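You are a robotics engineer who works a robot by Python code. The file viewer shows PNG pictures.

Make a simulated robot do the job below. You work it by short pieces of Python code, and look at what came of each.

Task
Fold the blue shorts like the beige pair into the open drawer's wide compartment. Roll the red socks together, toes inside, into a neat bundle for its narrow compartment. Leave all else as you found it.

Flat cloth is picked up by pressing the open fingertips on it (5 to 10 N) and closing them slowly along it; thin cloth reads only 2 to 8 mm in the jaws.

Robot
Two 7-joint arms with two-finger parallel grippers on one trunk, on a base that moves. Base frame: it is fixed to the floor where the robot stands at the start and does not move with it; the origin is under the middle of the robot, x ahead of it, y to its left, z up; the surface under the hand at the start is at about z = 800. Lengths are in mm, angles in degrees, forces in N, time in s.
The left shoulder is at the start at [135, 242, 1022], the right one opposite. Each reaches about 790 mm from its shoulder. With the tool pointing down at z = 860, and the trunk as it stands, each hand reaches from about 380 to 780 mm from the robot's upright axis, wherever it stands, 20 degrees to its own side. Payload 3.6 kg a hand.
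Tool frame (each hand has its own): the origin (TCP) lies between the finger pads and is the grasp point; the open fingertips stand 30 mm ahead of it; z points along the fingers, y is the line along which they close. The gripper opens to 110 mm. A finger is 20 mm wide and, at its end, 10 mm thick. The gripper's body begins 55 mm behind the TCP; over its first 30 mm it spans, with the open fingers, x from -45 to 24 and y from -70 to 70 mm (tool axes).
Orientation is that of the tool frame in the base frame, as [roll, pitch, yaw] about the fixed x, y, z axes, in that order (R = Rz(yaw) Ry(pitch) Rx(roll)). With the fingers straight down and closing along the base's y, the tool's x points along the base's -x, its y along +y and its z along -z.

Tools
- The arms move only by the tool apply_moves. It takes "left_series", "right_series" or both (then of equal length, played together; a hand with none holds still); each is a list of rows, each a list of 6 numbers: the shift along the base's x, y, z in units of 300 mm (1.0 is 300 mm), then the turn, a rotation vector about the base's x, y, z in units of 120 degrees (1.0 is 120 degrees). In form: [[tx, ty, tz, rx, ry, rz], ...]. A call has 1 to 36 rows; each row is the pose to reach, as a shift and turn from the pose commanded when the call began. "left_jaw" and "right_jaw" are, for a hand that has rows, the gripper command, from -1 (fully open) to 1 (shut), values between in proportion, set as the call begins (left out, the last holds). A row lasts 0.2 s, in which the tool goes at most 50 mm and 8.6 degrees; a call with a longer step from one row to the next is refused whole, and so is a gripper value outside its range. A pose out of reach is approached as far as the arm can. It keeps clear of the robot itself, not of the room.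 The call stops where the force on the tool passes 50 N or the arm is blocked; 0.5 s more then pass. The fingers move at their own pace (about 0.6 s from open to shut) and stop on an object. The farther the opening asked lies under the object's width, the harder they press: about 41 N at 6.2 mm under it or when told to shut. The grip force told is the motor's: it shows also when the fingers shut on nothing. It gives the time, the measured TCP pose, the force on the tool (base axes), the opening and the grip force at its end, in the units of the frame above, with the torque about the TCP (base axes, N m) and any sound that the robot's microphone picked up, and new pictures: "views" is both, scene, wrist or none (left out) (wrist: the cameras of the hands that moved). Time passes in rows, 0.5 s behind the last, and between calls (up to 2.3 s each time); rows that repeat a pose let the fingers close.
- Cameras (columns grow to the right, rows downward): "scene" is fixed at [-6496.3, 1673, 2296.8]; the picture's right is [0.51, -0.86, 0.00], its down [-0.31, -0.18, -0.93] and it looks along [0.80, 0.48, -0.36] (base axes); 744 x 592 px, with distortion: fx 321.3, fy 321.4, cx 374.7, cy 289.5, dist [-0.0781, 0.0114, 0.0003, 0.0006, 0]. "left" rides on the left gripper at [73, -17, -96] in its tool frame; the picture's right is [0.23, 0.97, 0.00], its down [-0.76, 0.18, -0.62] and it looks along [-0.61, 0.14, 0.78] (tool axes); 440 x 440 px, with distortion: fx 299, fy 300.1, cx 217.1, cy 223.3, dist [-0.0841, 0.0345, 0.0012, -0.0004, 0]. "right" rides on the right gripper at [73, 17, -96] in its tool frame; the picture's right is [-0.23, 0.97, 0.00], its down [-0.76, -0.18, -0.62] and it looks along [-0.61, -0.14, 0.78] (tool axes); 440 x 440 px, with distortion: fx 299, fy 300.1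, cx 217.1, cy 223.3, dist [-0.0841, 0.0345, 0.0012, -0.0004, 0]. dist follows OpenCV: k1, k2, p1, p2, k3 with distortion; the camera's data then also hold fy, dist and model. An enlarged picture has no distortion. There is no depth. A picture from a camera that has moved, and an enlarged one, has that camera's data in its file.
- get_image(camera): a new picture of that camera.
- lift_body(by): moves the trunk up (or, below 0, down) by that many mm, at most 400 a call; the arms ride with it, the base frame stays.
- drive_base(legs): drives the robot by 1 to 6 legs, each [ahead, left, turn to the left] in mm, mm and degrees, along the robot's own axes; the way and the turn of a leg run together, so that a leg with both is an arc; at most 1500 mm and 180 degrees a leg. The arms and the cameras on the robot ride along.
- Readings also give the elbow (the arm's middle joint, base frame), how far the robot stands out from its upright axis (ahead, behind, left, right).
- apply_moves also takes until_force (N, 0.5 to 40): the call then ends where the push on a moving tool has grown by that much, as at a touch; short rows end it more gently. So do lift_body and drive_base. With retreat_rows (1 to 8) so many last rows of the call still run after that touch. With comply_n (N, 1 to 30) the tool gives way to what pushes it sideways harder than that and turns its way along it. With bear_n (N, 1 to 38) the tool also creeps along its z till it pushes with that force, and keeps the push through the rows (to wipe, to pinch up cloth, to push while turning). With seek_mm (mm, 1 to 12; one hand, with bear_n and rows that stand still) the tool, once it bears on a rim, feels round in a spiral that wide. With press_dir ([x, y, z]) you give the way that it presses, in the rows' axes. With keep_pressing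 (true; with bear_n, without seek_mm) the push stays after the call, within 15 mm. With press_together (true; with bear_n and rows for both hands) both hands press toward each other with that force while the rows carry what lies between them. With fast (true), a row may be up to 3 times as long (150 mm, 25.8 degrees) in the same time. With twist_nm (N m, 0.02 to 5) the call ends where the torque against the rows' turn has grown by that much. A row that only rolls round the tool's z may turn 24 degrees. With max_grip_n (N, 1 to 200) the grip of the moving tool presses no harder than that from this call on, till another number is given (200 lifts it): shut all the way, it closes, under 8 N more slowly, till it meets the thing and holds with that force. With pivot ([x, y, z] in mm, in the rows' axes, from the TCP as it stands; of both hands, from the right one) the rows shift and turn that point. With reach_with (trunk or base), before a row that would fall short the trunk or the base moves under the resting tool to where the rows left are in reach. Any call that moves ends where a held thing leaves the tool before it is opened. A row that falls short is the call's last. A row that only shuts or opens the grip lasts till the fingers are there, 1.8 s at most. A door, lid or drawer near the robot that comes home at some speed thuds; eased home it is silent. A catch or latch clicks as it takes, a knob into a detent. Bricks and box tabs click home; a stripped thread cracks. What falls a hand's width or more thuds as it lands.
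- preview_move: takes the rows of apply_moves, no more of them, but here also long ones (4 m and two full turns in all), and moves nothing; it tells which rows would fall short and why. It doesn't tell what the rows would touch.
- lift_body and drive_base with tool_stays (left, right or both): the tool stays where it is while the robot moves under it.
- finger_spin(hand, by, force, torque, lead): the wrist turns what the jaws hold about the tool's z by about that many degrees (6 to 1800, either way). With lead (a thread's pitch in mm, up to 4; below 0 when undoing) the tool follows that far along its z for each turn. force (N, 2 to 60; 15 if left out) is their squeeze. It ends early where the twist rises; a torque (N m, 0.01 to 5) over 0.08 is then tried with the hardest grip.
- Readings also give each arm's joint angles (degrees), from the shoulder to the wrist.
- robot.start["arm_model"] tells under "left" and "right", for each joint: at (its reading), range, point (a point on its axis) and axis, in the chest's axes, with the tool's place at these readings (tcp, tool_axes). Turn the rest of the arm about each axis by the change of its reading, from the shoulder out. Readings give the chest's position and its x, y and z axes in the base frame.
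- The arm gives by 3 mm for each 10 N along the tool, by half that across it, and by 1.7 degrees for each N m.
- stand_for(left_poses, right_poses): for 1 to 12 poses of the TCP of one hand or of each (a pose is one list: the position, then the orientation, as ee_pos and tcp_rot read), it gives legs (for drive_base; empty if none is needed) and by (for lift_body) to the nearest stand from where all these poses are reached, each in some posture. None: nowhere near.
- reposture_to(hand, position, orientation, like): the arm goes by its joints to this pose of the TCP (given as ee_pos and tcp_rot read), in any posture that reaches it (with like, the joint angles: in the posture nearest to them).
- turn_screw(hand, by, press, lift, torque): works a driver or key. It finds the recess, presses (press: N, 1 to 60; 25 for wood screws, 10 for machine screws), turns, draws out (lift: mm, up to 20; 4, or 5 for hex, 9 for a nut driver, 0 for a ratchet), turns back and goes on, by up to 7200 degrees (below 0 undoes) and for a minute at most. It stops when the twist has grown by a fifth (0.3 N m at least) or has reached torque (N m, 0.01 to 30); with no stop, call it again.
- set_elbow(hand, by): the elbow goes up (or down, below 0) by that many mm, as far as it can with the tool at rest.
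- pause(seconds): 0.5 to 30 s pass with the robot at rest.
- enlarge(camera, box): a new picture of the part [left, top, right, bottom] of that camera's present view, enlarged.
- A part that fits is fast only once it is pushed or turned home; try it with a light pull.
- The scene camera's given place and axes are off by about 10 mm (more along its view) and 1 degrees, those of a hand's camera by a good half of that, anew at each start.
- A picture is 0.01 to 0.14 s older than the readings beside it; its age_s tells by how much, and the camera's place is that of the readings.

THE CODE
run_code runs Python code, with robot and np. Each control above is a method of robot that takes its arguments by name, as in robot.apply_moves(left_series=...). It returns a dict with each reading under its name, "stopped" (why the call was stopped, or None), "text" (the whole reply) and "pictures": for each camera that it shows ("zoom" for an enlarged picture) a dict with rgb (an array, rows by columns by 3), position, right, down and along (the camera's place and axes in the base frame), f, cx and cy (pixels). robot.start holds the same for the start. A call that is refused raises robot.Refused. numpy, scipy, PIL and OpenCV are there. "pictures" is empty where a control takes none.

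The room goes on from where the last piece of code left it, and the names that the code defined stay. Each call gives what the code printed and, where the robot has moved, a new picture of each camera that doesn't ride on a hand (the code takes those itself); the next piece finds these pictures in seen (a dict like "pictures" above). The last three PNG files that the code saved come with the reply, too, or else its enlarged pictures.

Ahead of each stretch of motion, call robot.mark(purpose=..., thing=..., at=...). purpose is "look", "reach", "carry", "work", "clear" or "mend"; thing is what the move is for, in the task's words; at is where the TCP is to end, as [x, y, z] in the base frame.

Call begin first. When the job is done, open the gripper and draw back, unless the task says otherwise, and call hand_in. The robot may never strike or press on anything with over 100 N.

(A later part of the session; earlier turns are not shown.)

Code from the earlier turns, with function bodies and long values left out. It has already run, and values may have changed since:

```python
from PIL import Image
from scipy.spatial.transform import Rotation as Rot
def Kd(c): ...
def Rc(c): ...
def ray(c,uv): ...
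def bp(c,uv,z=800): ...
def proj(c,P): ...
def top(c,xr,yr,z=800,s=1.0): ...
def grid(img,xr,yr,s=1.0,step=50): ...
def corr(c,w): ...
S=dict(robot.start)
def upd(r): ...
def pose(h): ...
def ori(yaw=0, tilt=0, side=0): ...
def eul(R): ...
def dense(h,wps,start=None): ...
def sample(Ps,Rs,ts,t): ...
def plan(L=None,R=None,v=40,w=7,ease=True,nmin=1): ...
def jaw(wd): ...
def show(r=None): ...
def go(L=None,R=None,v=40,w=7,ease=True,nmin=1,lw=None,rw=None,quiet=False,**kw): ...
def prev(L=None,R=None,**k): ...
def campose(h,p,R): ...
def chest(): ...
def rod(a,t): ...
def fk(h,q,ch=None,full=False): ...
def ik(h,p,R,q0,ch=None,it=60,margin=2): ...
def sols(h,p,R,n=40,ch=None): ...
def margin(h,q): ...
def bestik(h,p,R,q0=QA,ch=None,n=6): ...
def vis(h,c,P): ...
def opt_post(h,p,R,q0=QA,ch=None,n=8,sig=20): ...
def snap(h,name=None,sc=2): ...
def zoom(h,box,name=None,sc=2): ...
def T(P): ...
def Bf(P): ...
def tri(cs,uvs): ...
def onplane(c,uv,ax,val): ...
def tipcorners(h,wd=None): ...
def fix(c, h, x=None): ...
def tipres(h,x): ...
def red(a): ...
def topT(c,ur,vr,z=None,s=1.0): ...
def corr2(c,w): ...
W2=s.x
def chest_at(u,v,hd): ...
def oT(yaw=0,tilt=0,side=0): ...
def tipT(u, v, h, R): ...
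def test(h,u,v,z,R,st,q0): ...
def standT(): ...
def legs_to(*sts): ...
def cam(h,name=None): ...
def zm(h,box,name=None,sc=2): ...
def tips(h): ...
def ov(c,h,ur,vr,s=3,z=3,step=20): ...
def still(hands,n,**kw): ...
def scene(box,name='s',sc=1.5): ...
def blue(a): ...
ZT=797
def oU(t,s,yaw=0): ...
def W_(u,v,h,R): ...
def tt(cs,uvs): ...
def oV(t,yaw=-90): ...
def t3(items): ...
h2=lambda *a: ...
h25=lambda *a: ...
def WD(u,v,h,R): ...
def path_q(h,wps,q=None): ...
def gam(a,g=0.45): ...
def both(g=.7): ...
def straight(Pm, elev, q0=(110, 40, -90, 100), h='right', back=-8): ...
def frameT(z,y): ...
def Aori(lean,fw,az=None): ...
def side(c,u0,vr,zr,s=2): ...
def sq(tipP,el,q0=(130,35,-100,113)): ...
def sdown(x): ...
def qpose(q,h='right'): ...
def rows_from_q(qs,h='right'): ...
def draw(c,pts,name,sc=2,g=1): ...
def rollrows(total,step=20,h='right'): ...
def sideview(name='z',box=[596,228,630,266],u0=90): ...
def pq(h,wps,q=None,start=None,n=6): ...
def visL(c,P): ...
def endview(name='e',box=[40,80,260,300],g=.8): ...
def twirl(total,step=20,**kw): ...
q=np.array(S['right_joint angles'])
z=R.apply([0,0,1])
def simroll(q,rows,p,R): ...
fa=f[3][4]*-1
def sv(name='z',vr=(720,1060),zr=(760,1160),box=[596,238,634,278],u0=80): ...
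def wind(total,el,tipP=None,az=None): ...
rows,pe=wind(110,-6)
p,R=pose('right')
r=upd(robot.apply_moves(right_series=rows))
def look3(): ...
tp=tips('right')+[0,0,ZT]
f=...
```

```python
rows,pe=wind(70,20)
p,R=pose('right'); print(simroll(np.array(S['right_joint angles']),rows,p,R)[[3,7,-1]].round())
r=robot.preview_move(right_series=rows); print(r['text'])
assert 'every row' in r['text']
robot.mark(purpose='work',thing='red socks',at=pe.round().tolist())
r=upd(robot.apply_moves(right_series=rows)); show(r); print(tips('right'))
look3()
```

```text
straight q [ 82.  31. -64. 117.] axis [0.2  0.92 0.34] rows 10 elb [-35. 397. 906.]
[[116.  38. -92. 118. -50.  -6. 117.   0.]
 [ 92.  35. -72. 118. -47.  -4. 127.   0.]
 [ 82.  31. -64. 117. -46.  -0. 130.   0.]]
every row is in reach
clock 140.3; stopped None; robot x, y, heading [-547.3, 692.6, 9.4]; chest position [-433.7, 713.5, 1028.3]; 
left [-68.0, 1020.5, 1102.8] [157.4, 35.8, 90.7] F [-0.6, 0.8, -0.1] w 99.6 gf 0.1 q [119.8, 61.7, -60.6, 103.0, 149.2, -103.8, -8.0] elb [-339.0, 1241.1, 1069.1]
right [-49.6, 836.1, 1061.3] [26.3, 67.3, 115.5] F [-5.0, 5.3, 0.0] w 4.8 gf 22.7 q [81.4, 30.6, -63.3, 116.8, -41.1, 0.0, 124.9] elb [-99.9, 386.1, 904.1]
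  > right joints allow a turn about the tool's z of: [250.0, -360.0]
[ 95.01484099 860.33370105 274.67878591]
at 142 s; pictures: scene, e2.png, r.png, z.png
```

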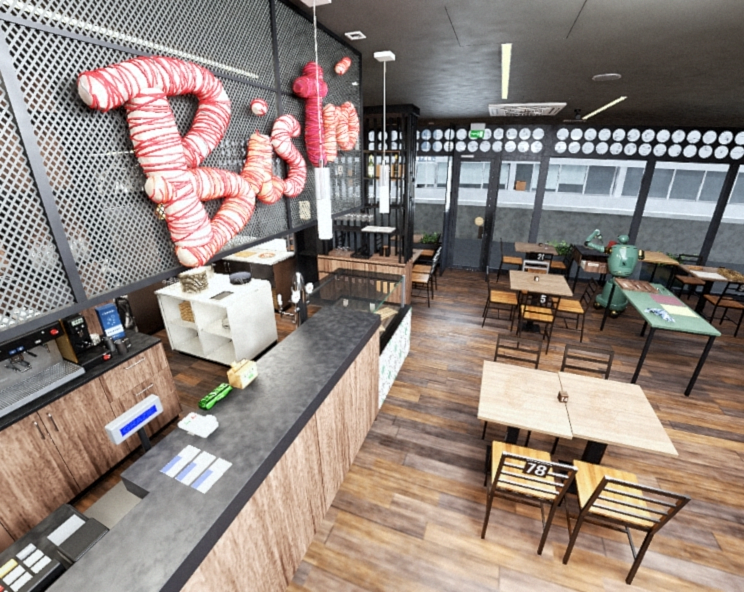

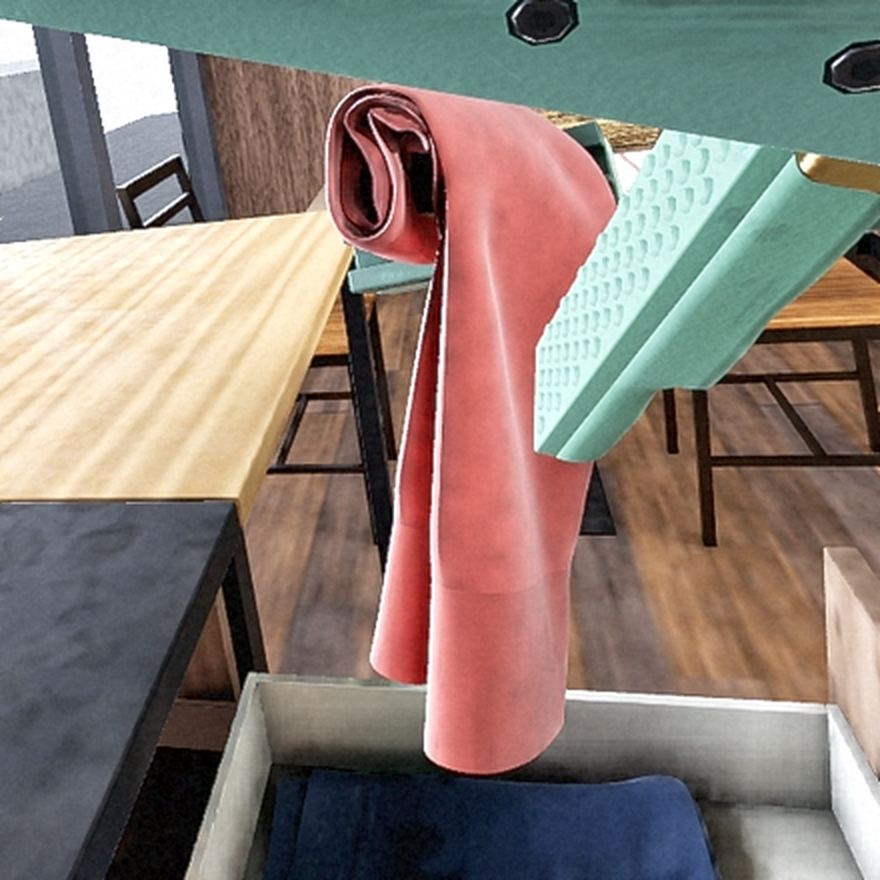

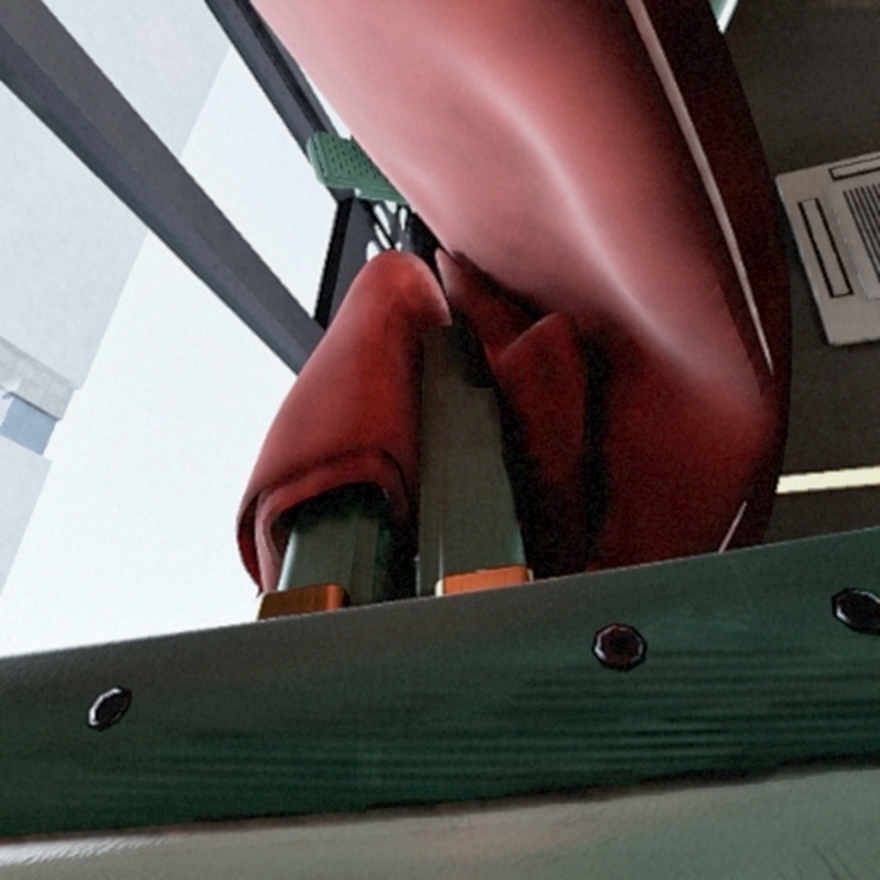

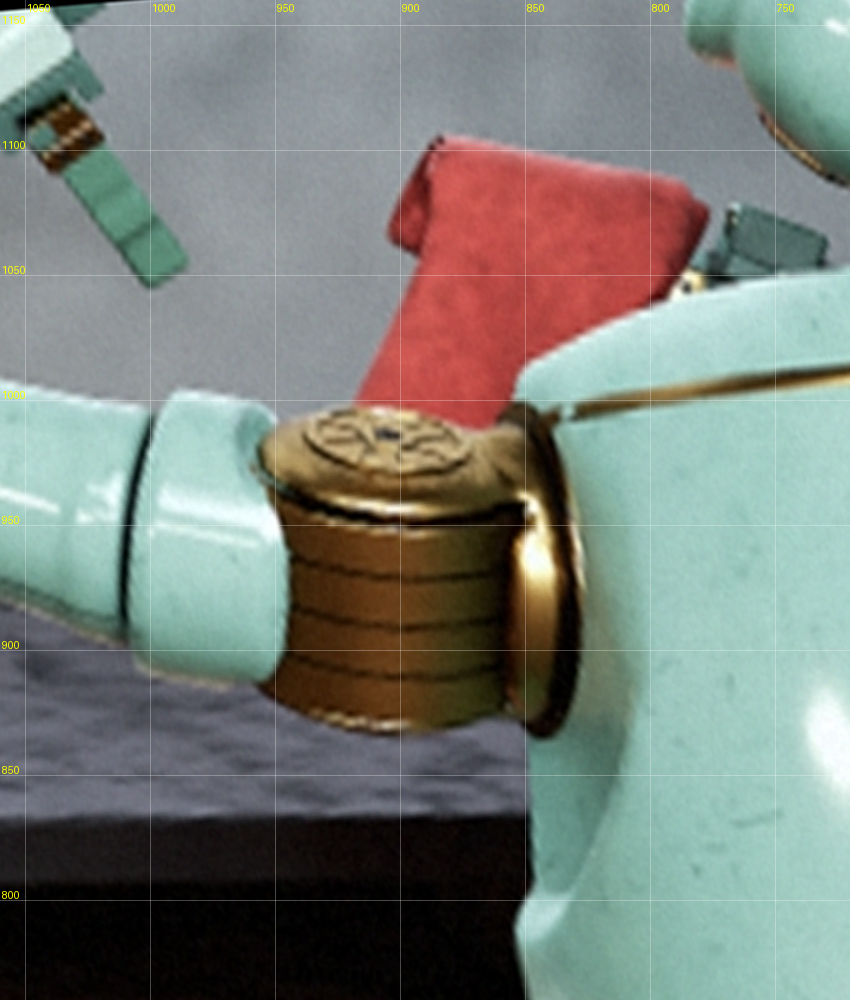

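```python
rows,pe=wind(120,27)
p,R=pose('right'); print(simroll(np.array(S['right_joint angles']),rows,p,R)[[3,7,11,-1]].round())
r=robot.preview_move(right_series=rows); print(r['text'])
assert 'every row' in r['text']
robot.mark(purpose='work',thing='red socks',at=pe.round().tolist())
r=upd(robot.apply_moves(right_series=rows)); show(r); print(tips('right'))
look3()
```

```text
straight q [ 70.  25. -56. 117.] axis [0.23 0.86 0.45] rows 16 elb [-51. 425. 853.]
[[ 79.  29. -61. 117. -28.   0. 138.   0.]
 [ 76.  28. -59. 117. -13.  -0. 153.   0.]
 [ 73.  26. -57. 117.   1.  -0. 167.   0.]
 [ 70.  25. -56. 117.  25.   0. 170.   0.]]
every row is in reach
clock 147.8; stopped None; robot x, y, heading [-547.3, 692.6, 9.4]; chest position [-433.9, 713.5, 1028.4]; 
left [-68.1, 1020.5, 1102.9] [157.4, 35.8, 90.7] F [-0.4, 0.5, -0.2] w 99.6 gf 0.0 q [119.8, 61.7, -60.6, 103.0, 149.2, -103.8, -8.0] elb [-339.0, 1241.1, 1069.1]
right [-51.5, 837.9, 1058.4] [55.7, -36.2, -163.4] F [-5.3, 5.5, -0.3] w 4.8 gf 23.0 q [70.7, 25.0, -56.0, 116.6, 21.5, 0.4, 173.4] elb [-120.3, 410.1, 853.7]
  > right joints allow a turn about the tool's z of: [140.0, -360.0]
[ 94.34455883 860.7356864  275.04229469]
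at 149 s; pictures: scene, e2.png, r.png, z.png
```

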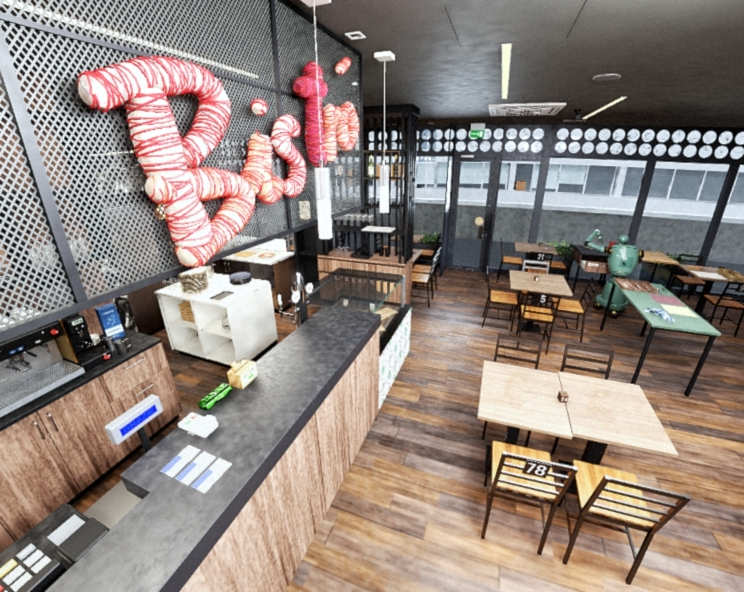

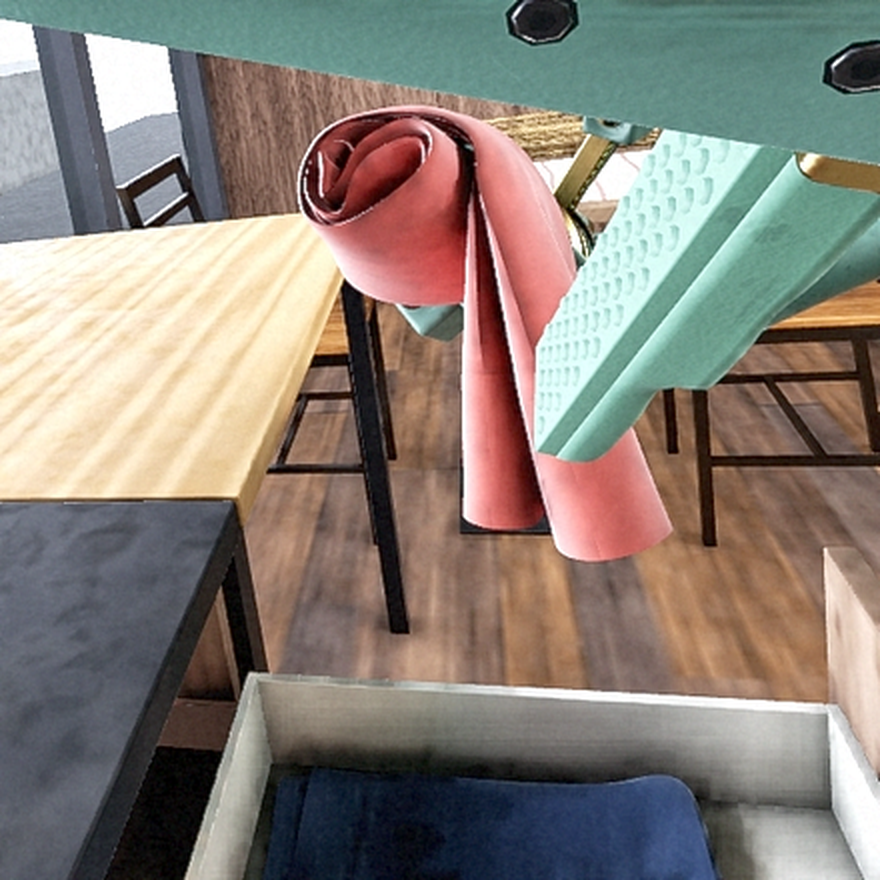

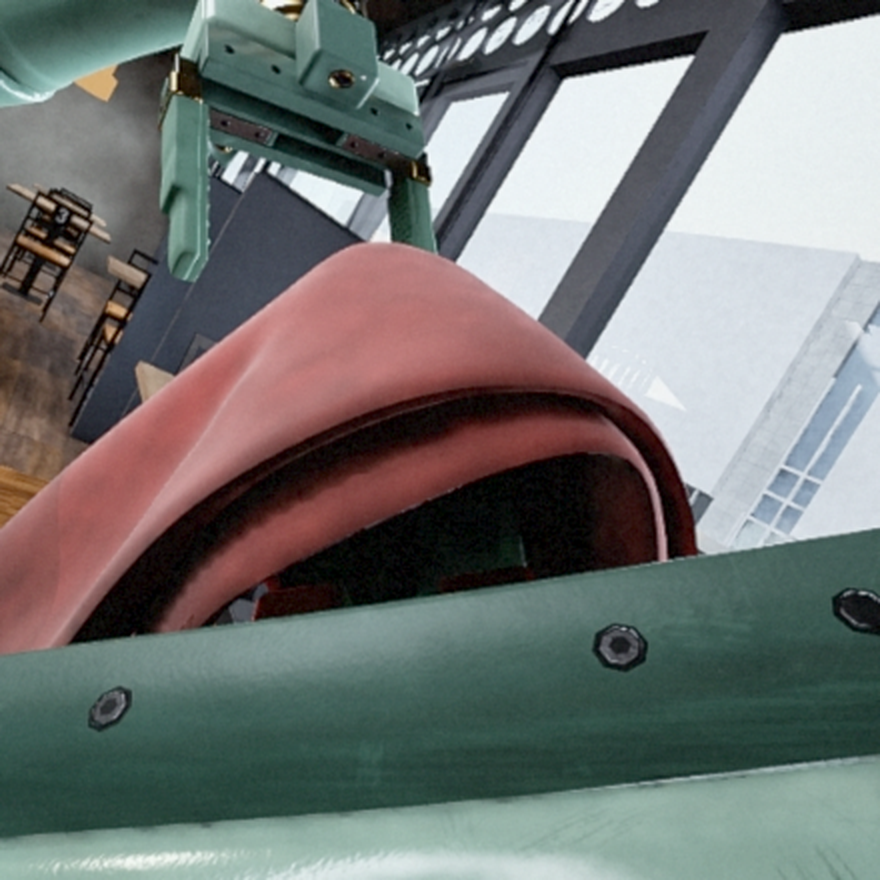

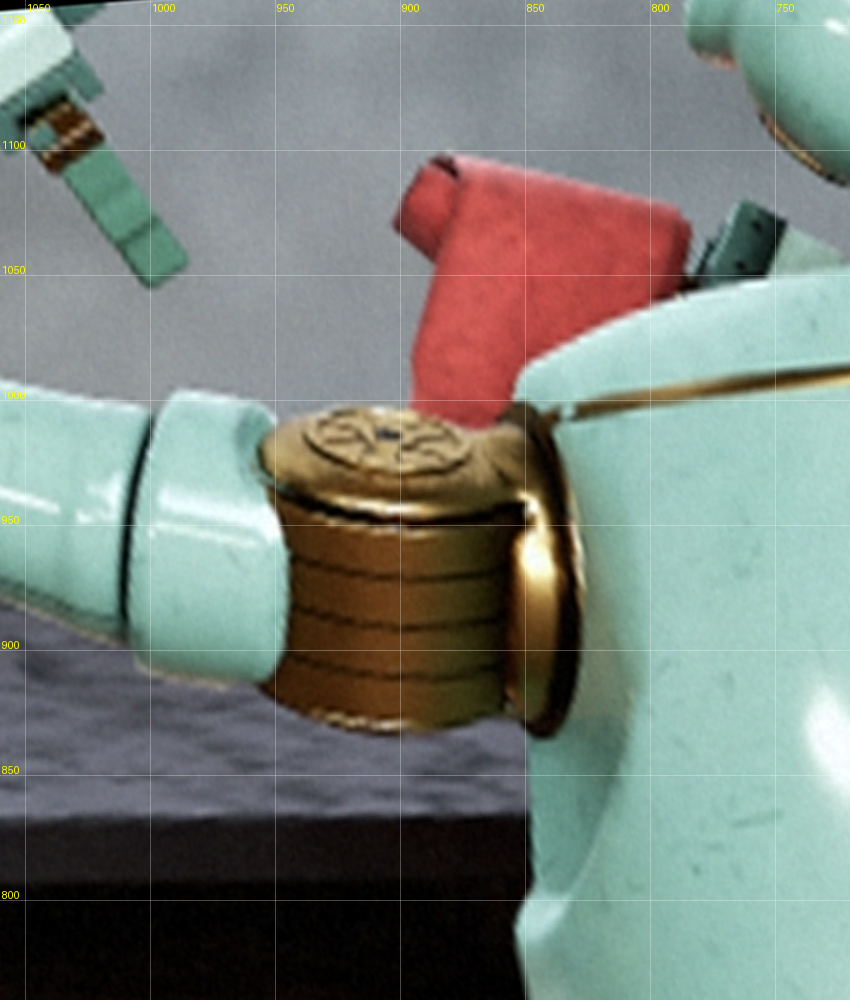

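```python
for tot in [130,126,122,118]:
    rows,pe=wind(tot,16)
    p,R=pose('right'); print(simroll(np.array(S['right_joint angles']),rows,p,R)[[3,7,11,-1]].round())
    r=robot.preview_move(right_series=rows); print(r['text'])
    if 'every row' in r['text']: break
assert 'every row' in r['text']
robot.mark(purpose='work',thing='red socks',at=pe.round().tolist())
r=upd(robot.apply_moves(right_series=rows)); show(r); print(tips('right'))
look3()
```

```text
straight q [ 89.  33. -69. 117.] axis [0.19 0.94 0.28] rows 18 elb [-28. 386. 937.]
[[ 74.  27. -58. 117.  54.  -0. 170.   0.]
 [ 73.  26. -55. 117.  89.  -7. 170.   0.]
 [ 83.  31. -65. 117. 123.   1. 170.   0.]
 [ 85.  32. -67. 118. 162.   4. 170.  14.]]
every row is in reach
clock 152.5; stopped None; robot x, y, heading [-547.3, 692.6, 9.4]; chest position [-433.8, 713.5, 1028.0]; 
left [-68.2, 1020.5, 1102.9] [157.4, 35.8, 90.7] F [-0.3, 0.8, -0.1] w 99.6 gf 0.1 q [119.9, 61.7, -60.6, 102.9, 149.3, -103.8, -8.0] elb [-339.0, 1241.1, 1069.1]
right [-50.7, 836.0, 1062.7] [-73.5, -11.7, -5.1] F [-5.3, 4.5, 0.3] w 4.8 gf 22.6 q [88.4, 33.2, -68.6, 116.9, 163.2, 0.2, 173.3] elb [-92.2, 375.9, 936.1]
  > right joints allow a turn about the tool's z of: [0.0, -360.0]
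[ 93.55374307 861.17397181 274.04342912]
at 154 s; pictures: scene, e2.png, r.png, z.png
```

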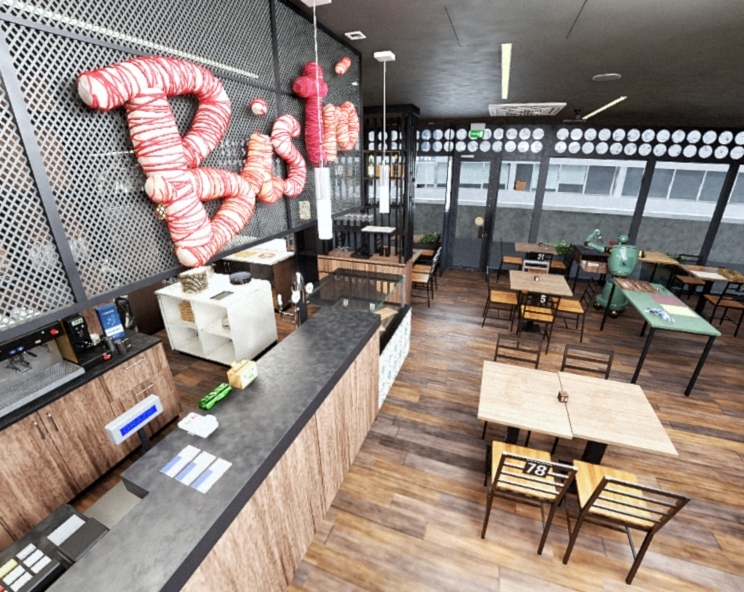

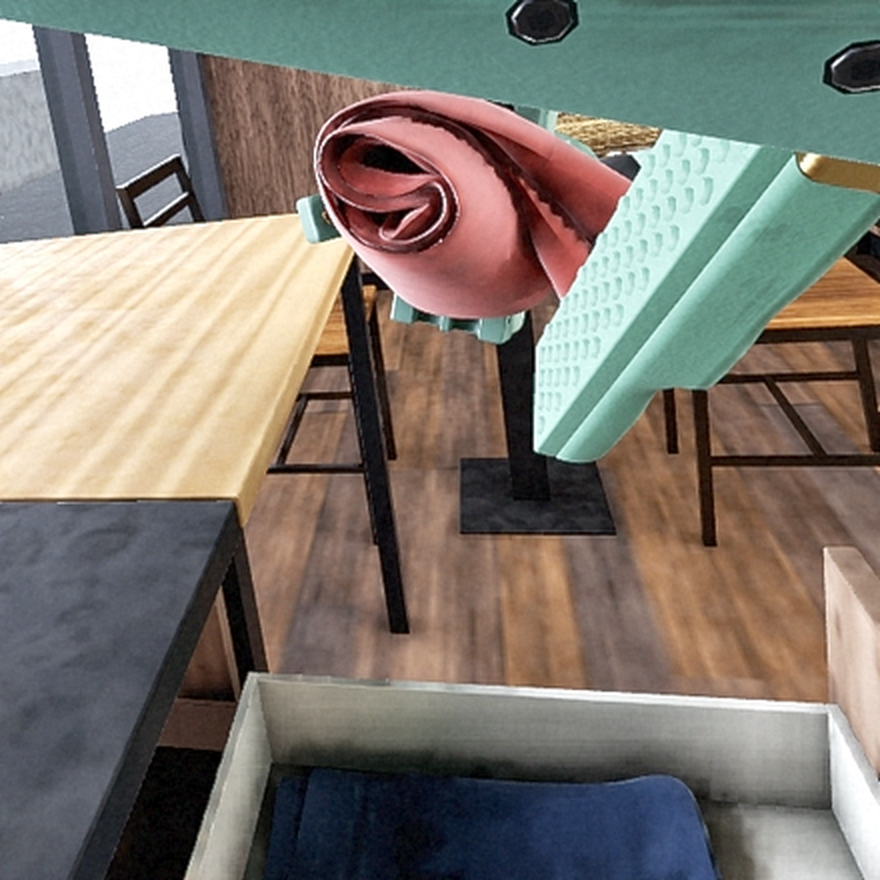

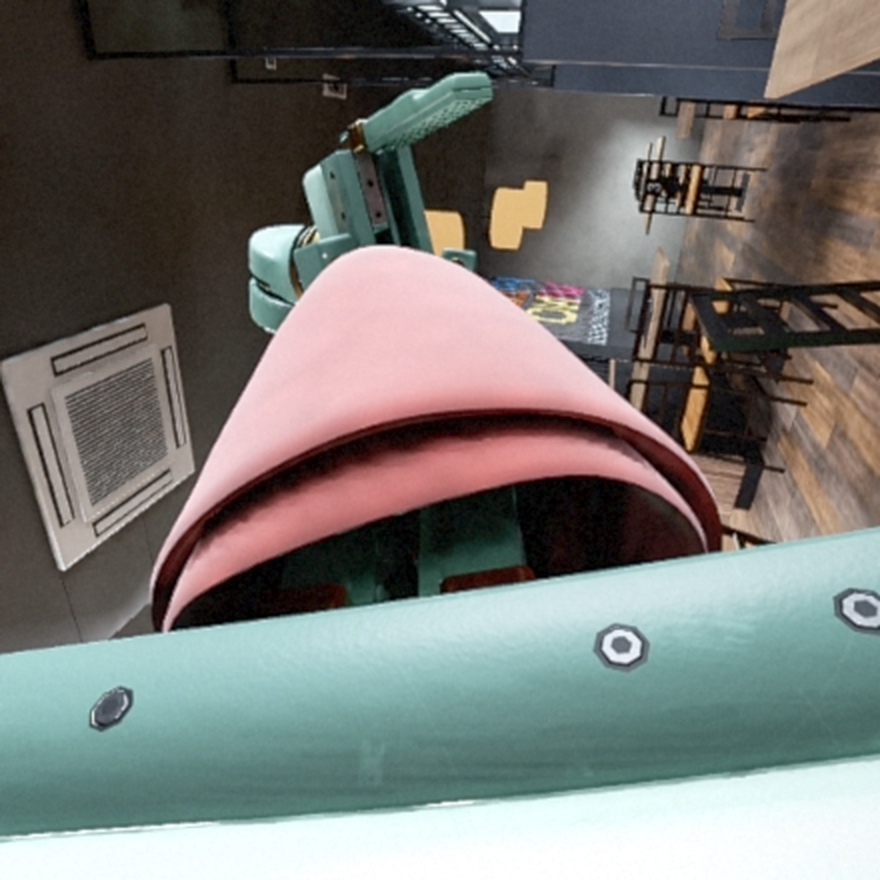

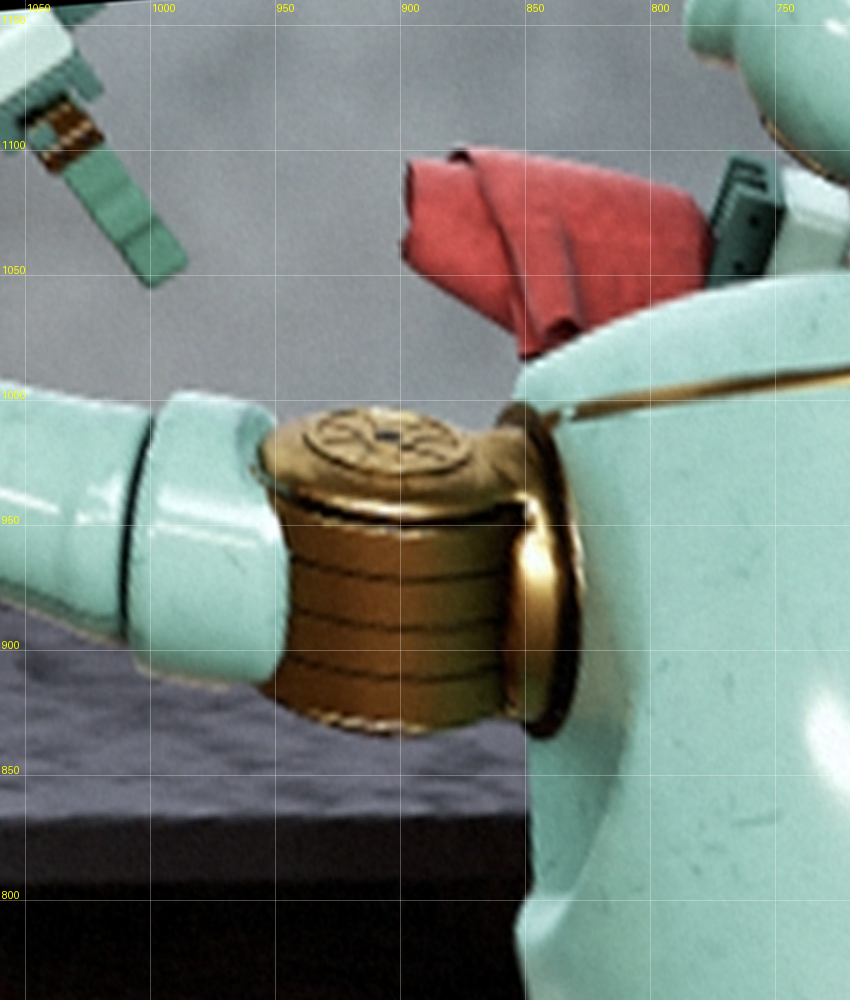

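```python
cL=endview('e',[20,140,220,300])
cs=corr2(robot.enlarge(camera='scene',box=[606,243,622,255])['pictures']['zoom'],W2)
grid(side(cs,60,(740,940),(980,1130),5),(980,1130),(740,940),5,20).save('z.png')
a=cam('left'); Image.fromarray(gam(a['rgb'],.8)).resize((880,880),Image.LANCZOS).save('l.png')
print(T(cs['position']),T(cL['position']),cL['rgb'].shape)
pB,RB=pose('right'); print([T(RB.apply(e)).round(2) for e in np.eye(3)])
```

```text
[-6180.48330536  2710.87216248  2336.54801931] [  67.81656269 1135.30951449 1131.18803742] (440, 440, 3)
[array([ 0.95, -0.25,  0.2 ]), array([ 0.26,  0.23, -0.94]), array([0.19, 0.94, 0.28])]
at 155 s; pictures: e.png, z.png, l.png
```

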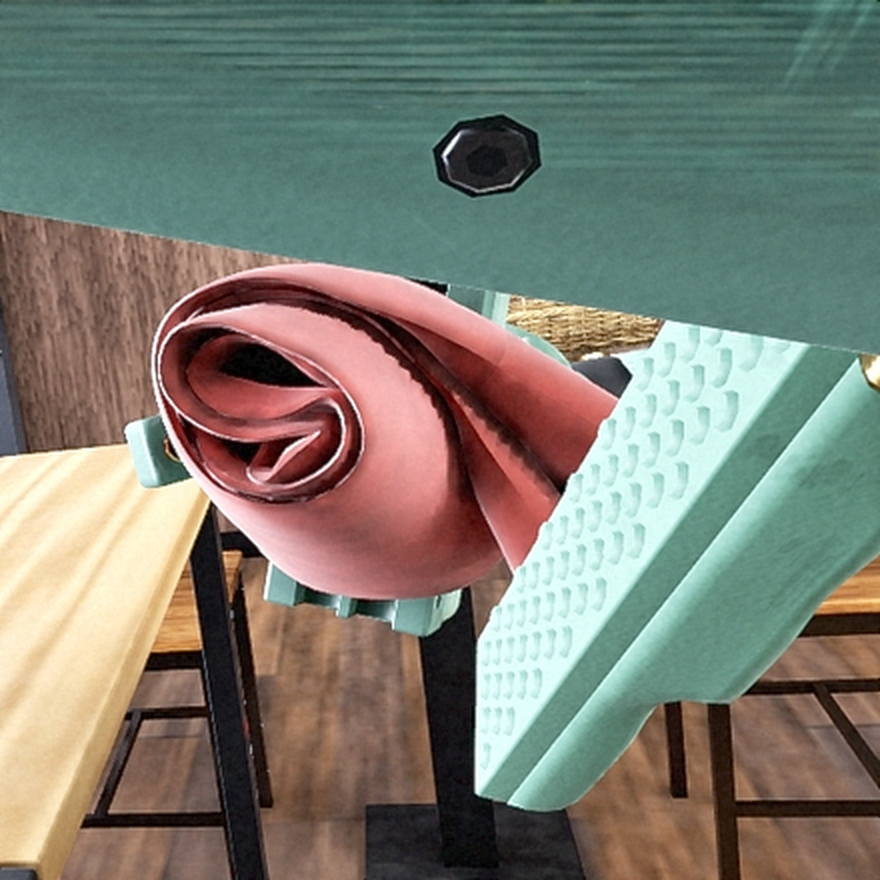

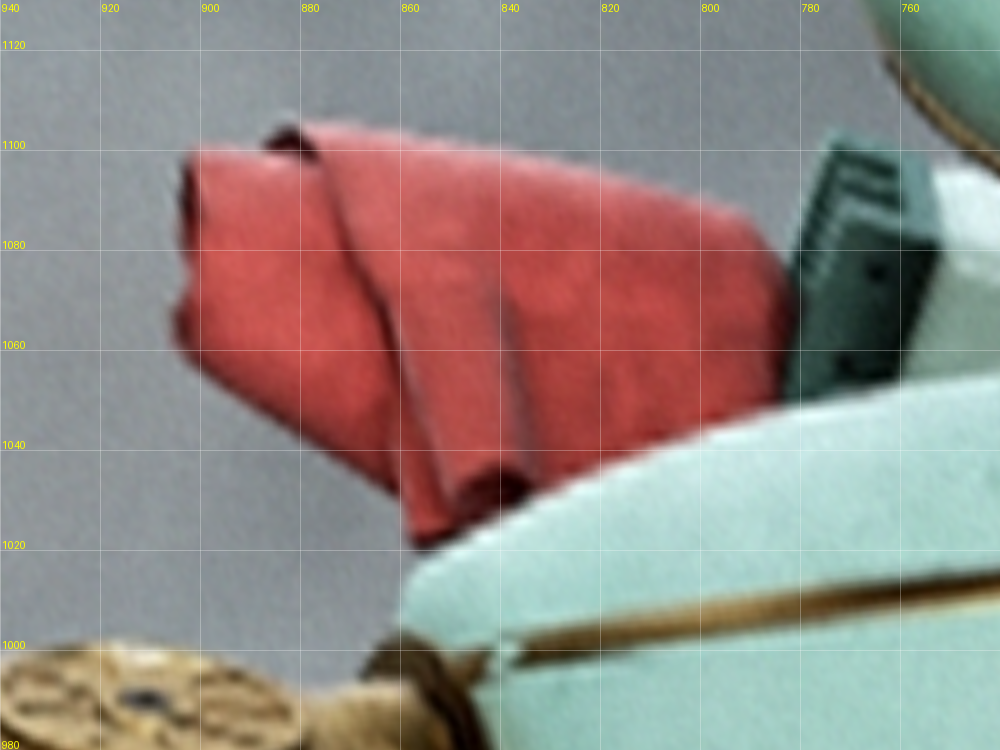

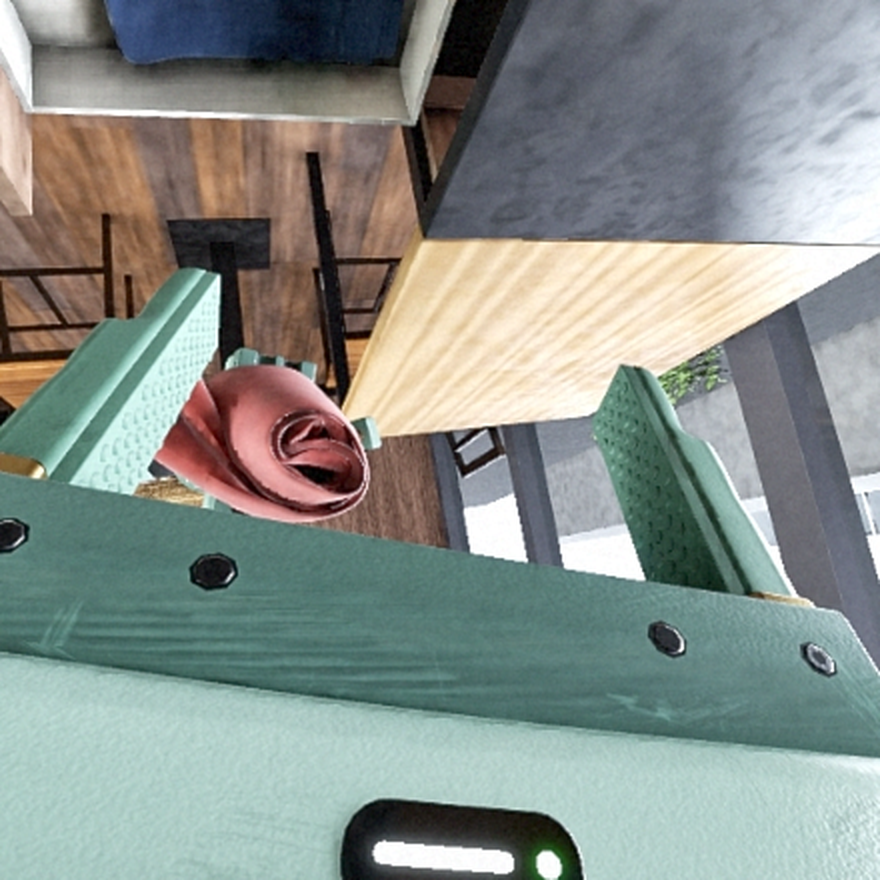

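```python
rows,pe=wind(-105,2)
p,R=pose('right'); print(simroll(np.array(S['right_joint angles']),rows,p,R)[[3,7,11,-1]].round())
r=robot.preview_move(right_series=rows); print(r['text'])
assert 'every row' in r['text']
robot.mark(purpose='work',thing='red socks',at=pe.round().tolist())
r=upd(robot.apply_moves(right_series=rows)); show(r); print(tips('right'))
look3()
```

```text
straight q [115.  38. -89. 117.] axis [0.18 0.98 0.03] rows 15 elb [ -27.  367. 1050.]
[[ 95.  35. -74. 117. 153.   1. 161.   0.]
 [103.  37. -80. 117. 141.   2. 149.   0.]
 [111.  37. -86. 117. 129.   1. 136.   0.]
 [115.  38. -89. 117. 121.  -0. 128.   0.]]
every row is in reach
clock 158.0; stopped None; robot x, y, heading [-547.3, 692.6, 9.4]; chest position [-434.0, 713.6, 1028.0]; 
left [-68.5, 1020.6, 1103.1] [157.4, 35.8, 90.7] F [-0.5, 0.5, -0.2] w 99.6 gf 0.1 q [119.9, 61.7, -60.6, 102.9, 149.3, -103.8, -8.0] elb [-339.0, 1241.1, 1069.1]
right [-51.3, 834.3, 1070.6] [86.0, -62.6, -177.6] F [-4.3, 4.5, -0.3] w 4.8 gf 22.5 q [116.1, 37.7, -90.1, 117.2, 120.4, 0.8, 128.9] elb [-88.2, 356.9, 1054.9]
  > right joints allow a turn about the tool's z of: [80.0, -360.0]
[ 92.64545733 860.79281715 274.56305743]
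at 159 s; pictures: scene, e2.png, r.png, z.png
```

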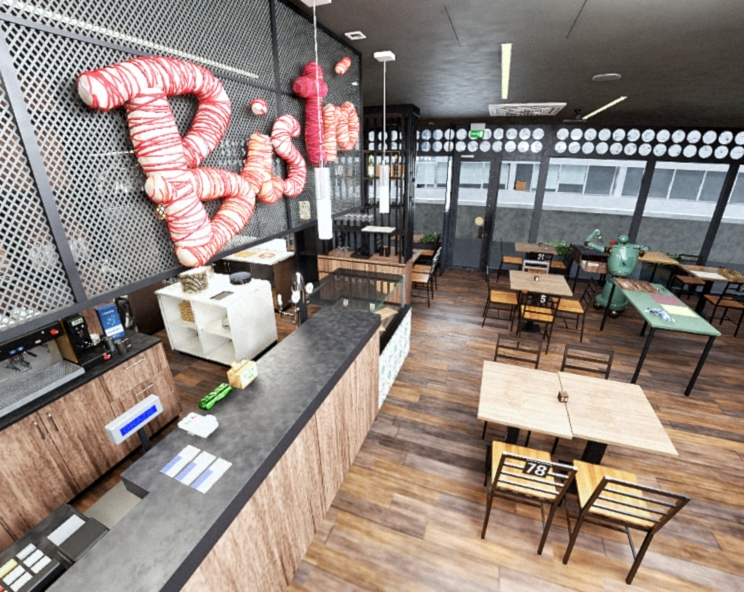

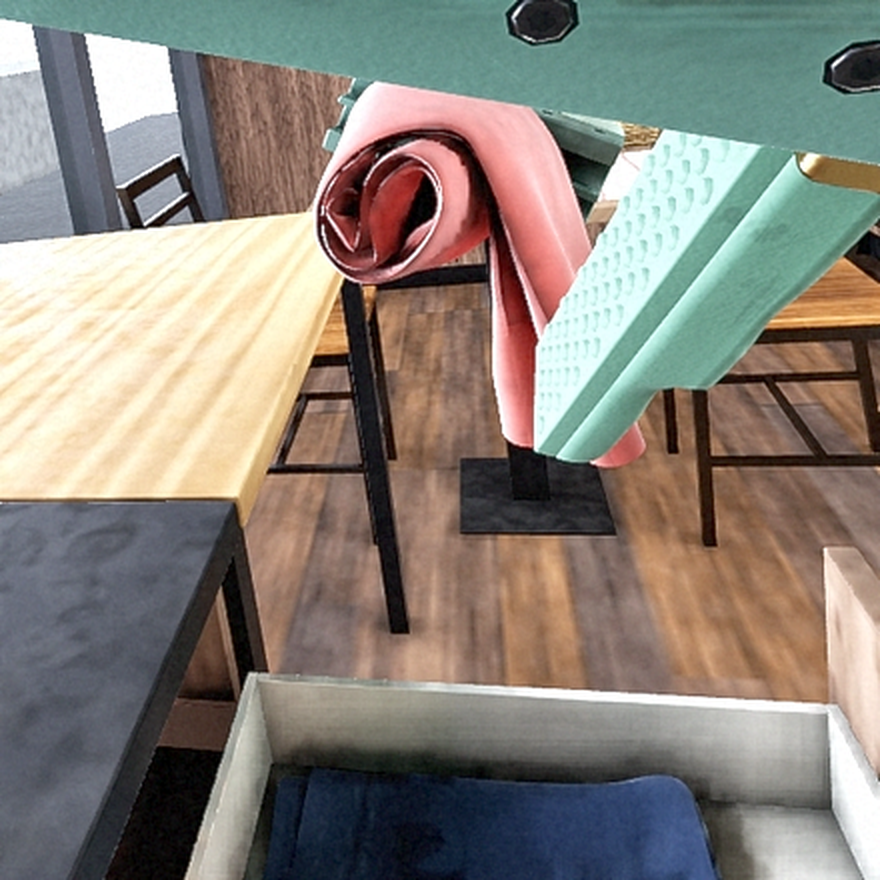

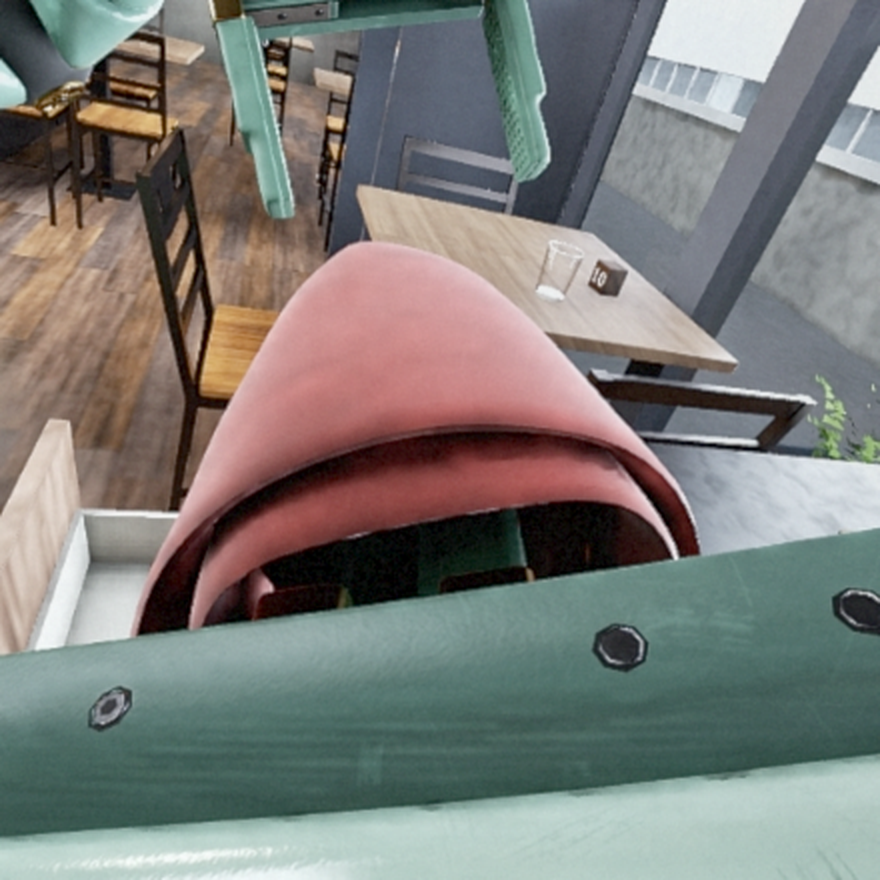

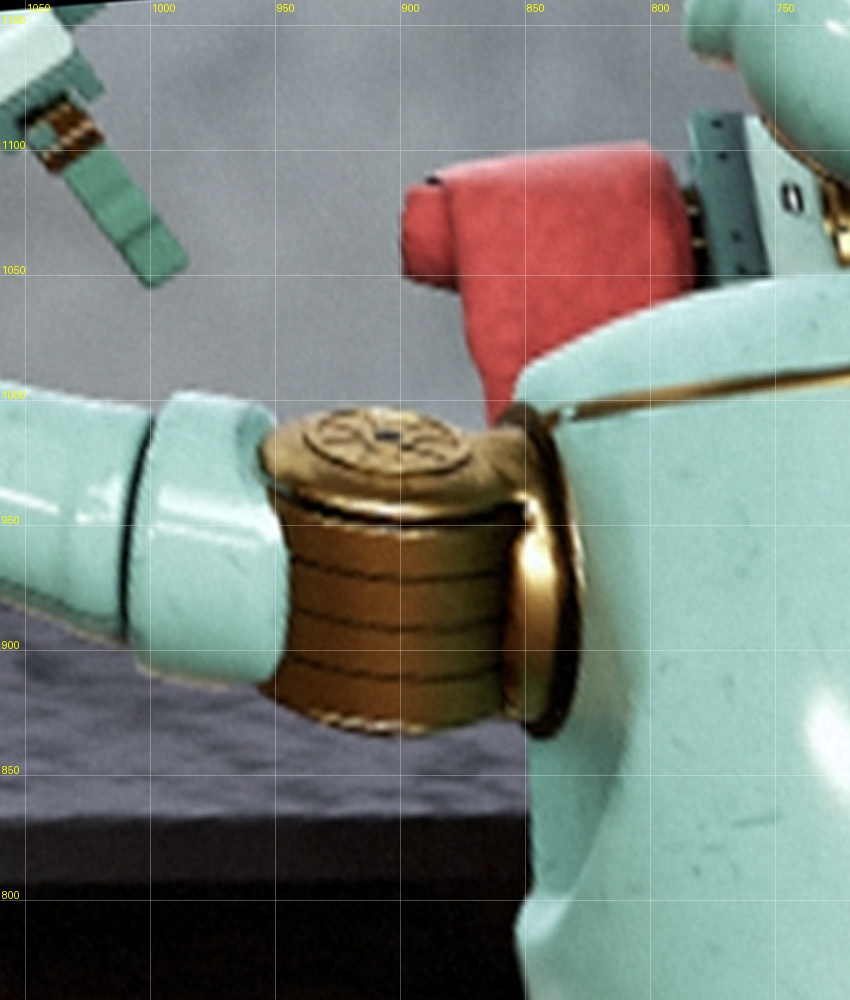

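```python
pB,RB=pose('right'); aB=RB.apply([0,0,1]); tB=pB+30*aB
e1=np.cross(aB,[0,0,1]); e1/=np.linalg.norm(e1); e1=-e1; e2=np.cross(aB,e1)
if e2[2]<0: e2=-e2
print(T(aB).round(2),T(e1).round(2),T(e2).round(2))
def ax3(a,x,y): return tB+a*aB+x*e1+y*e2
from PIL import ImageDraw
def axov(c,a,name,xr=(-40,90),yr=(-120,40),rot=180,sc=2,g=.8):
    im=Image.fromarray(gam(c['rgb'],g)).resize((c['rgb'].shape[1]*sc,c['rgb'].shape[0]*sc),Image.LANCZOS)
    W,H=im.size
    if rot: im=im.rotate(180)
    d=ImageDraw.Draw(im)
    for x in range(xr[0],xr[1]+1,20):
        for y in range(yr[0],yr[1]+1,20):
            uv=(proj(c,np.array([ax3(a,x,y)]))[0]+.5)*sc
            if rot: uv=np.array([W,H])-uv
            d.ellipse([uv[0]-2,uv[1]-2,uv[0]+2,uv[1]+2],fill='yellow' if (x or y) else 'cyan'); 
            if x%40==0 and y%40==0: d.text((uv[0]+3,uv[1]),f'{x},{y}',fill='blue')
    im.save(name+'.png')
cE=fix(robot.enlarge(camera='left',box=[40,90,240,290])['pictures']['zoom'],'left')
axov(cE,26,'a1',(-40,40),(-40,40)); axov(cE,-25,'a2',(-40,100),(-120,40))
def gripL(a,phi,depth,x=0,y=0):
    # hand comes from direction phi (0 = robot side, 90 = above); tips `depth` beyond the axis
    d=np.cos(np.radians(phi))*e1+np.sin(np.radians(phi))*e2
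    R=Rot.from_matrix(np.c_[aB,np.cross(-d,aB),-d])
    return (ax3(a,x,y)-d*(depth-30),R)
for phi in [45,55,65,75]:
    pre=gripL(60,phi,-45); g=gripL(13,phi,20)
    print(phi,pq('left',[pre]),pq('left',[pre,g]))
```

```text
[0.18 0.98 0.03] [-0.98  0.18 -0.  ] [-0.01 -0.03  1.  ]
45 (array([ 141.62214139,   45.14175275,  -71.94594204,  125.78782456,
        130.0977536 , -118.77879921,   20.61502559]), np.float64(0.029813717871860088)) (array([ 133.70333028,   35.47762663,  -75.86028027,  123.51207845,
        116.82366085, -115.74320418,   24.52879294]), np.float64(0.2847086475654183))
55 (array([ 143.7860807 ,   41.24303464,  -74.73023739,  115.08244578,
        140.84486674, -123.30710539,   17.83694222]), np.float64(0.02490356721917617)) (array([ 135.40876948,   33.22911572,  -76.78255727,  115.48365392,
        128.19135246, -118.41266192,   21.40767311]), np.float64(0.26813521293586584))
65 (array([ 145.68500869,   36.85002685,  -78.51922682,  103.88650523,
        151.51352446, -128.90464416,   15.91253407]), np.float64(0.023009848352701492)) (array([ 136.90199952,   30.55130245,  -78.65805029,  106.99793957,
        139.38402893, -122.35615631,   19.17163784]), np.float64(0.2498913274722743))
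75 (array([ 149.65088033,   32.09460749,  -86.5757473 ,   92.19450592,
        162.        , -132.16867577,   11.6177586 ]), np.float64(0.1880373846020625)) (array([ 141.00126208,   27.76419865,  -85.03848516,   98.16076502,
        150.23342363, -123.39774317,   14.63221789]), np.float64(0.22945888151021882))
at 162 s; pictures: a1.png, a2.png
```

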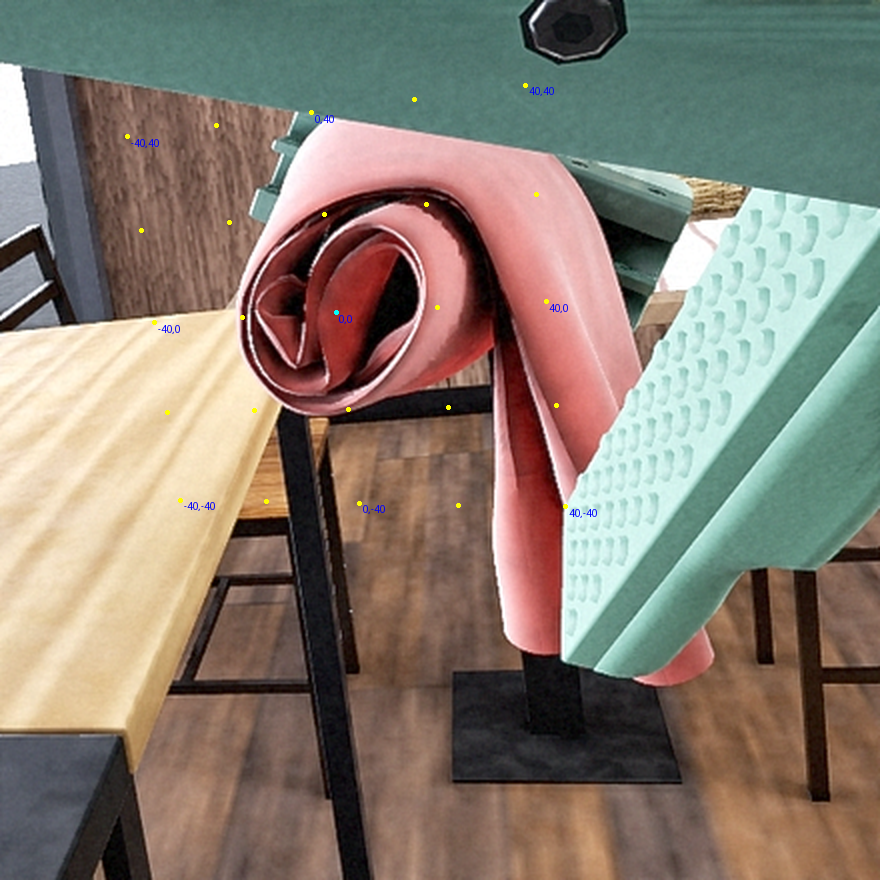

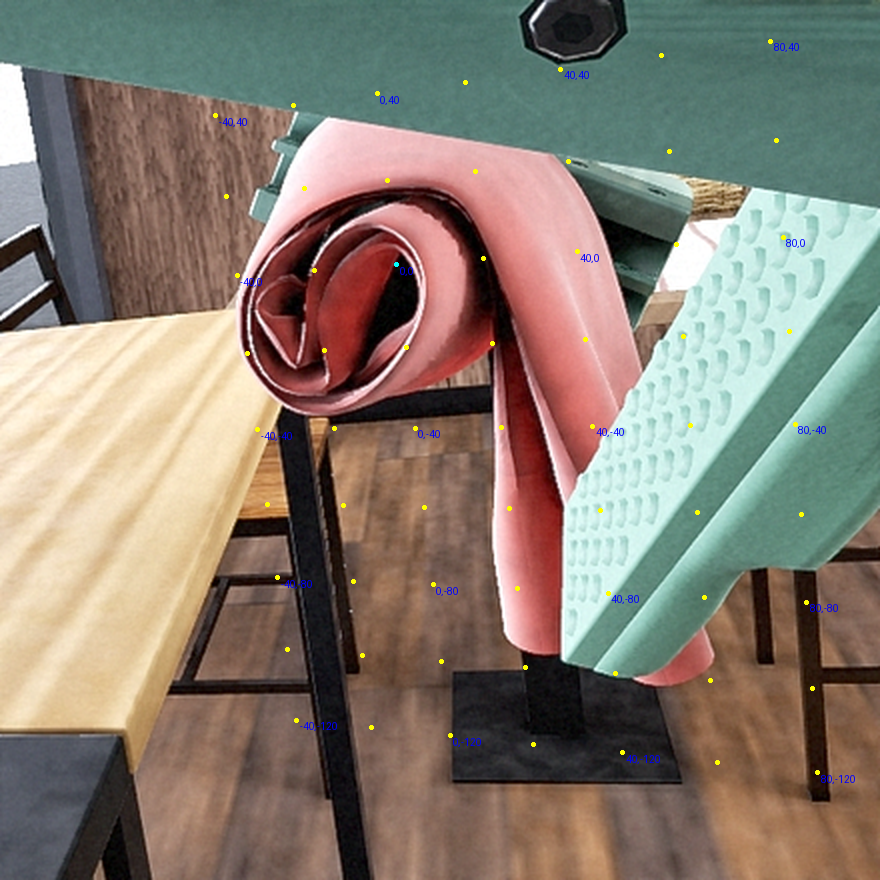

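```python
pre=gripL(58,55,20)
mid=(0.5*(pose('left')[0]+pre[0])+np.array([0,0,12]), Rot.concatenate([pose('left')[1],pre[1]]).mean())
print(pq('left',[pre]))
r=prev(L=[pre]); assert 'every row' in r['text']
robot.mark(purpose='reach',thing='red socks',at=pre[0].round().tolist())
r=go(L=[pre],lw=76); print(tips('left'))
a=cam('left'); axov(a,31,'a1',(-40,40),(-40,40),rot=0)
cs=corr2(robot.enlarge(camera='scene',box=[600,238,622,256])['pictures']['zoom'],W2)
grid(side(cs,80,(760,980),(1000,1180),4),(1000,1180),(760,980),4,20).save('z.png')
b=cam('right'); Image.fromarray(gam(b['rgb'],.7)).resize((880,880),Image.LANCZOS).save('r.png')
```

```text
(array([ 134.18073752,   40.73752095,  -75.69860431,  116.81895245,
        128.23029905, -118.04456632,   14.98070317]), np.float64(0.01963156791095511))
6 rows: every row is in reach
clock 166.1; stopped None; robot x, y, heading [-547.3, 692.6, 9.4]; chest position [-433.9, 713.7, 1028.0]; 
left [-55.6, 922.6, 1081.9] [145.0, -1.8, 88.7] F [-0.6, 0.8, -0.1] w 75.6 gf 0.1 q [134.2, 40.9, -75.4, 116.9, 128.5, -118.2, 14.9] elb [-262.9, 1172.8, 1136.8]
right [-50.6, 834.6, 1070.0] [86.0, -62.7, -177.5] F [-4.4, 4.2, -0.7] w 4.8 gf 22.4 q [115.9, 37.7, -89.9, 117.0, 120.4, 0.6, 129.0] elb [-87.8, 357.1, 1054.0]
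  > left joints allow a turn about the tool's z of: [210.0, -170.0]
[114.48258703 916.65765072 260.33756473]
at 167 s; pictures: scene, a1.png, z.png, r.png
```

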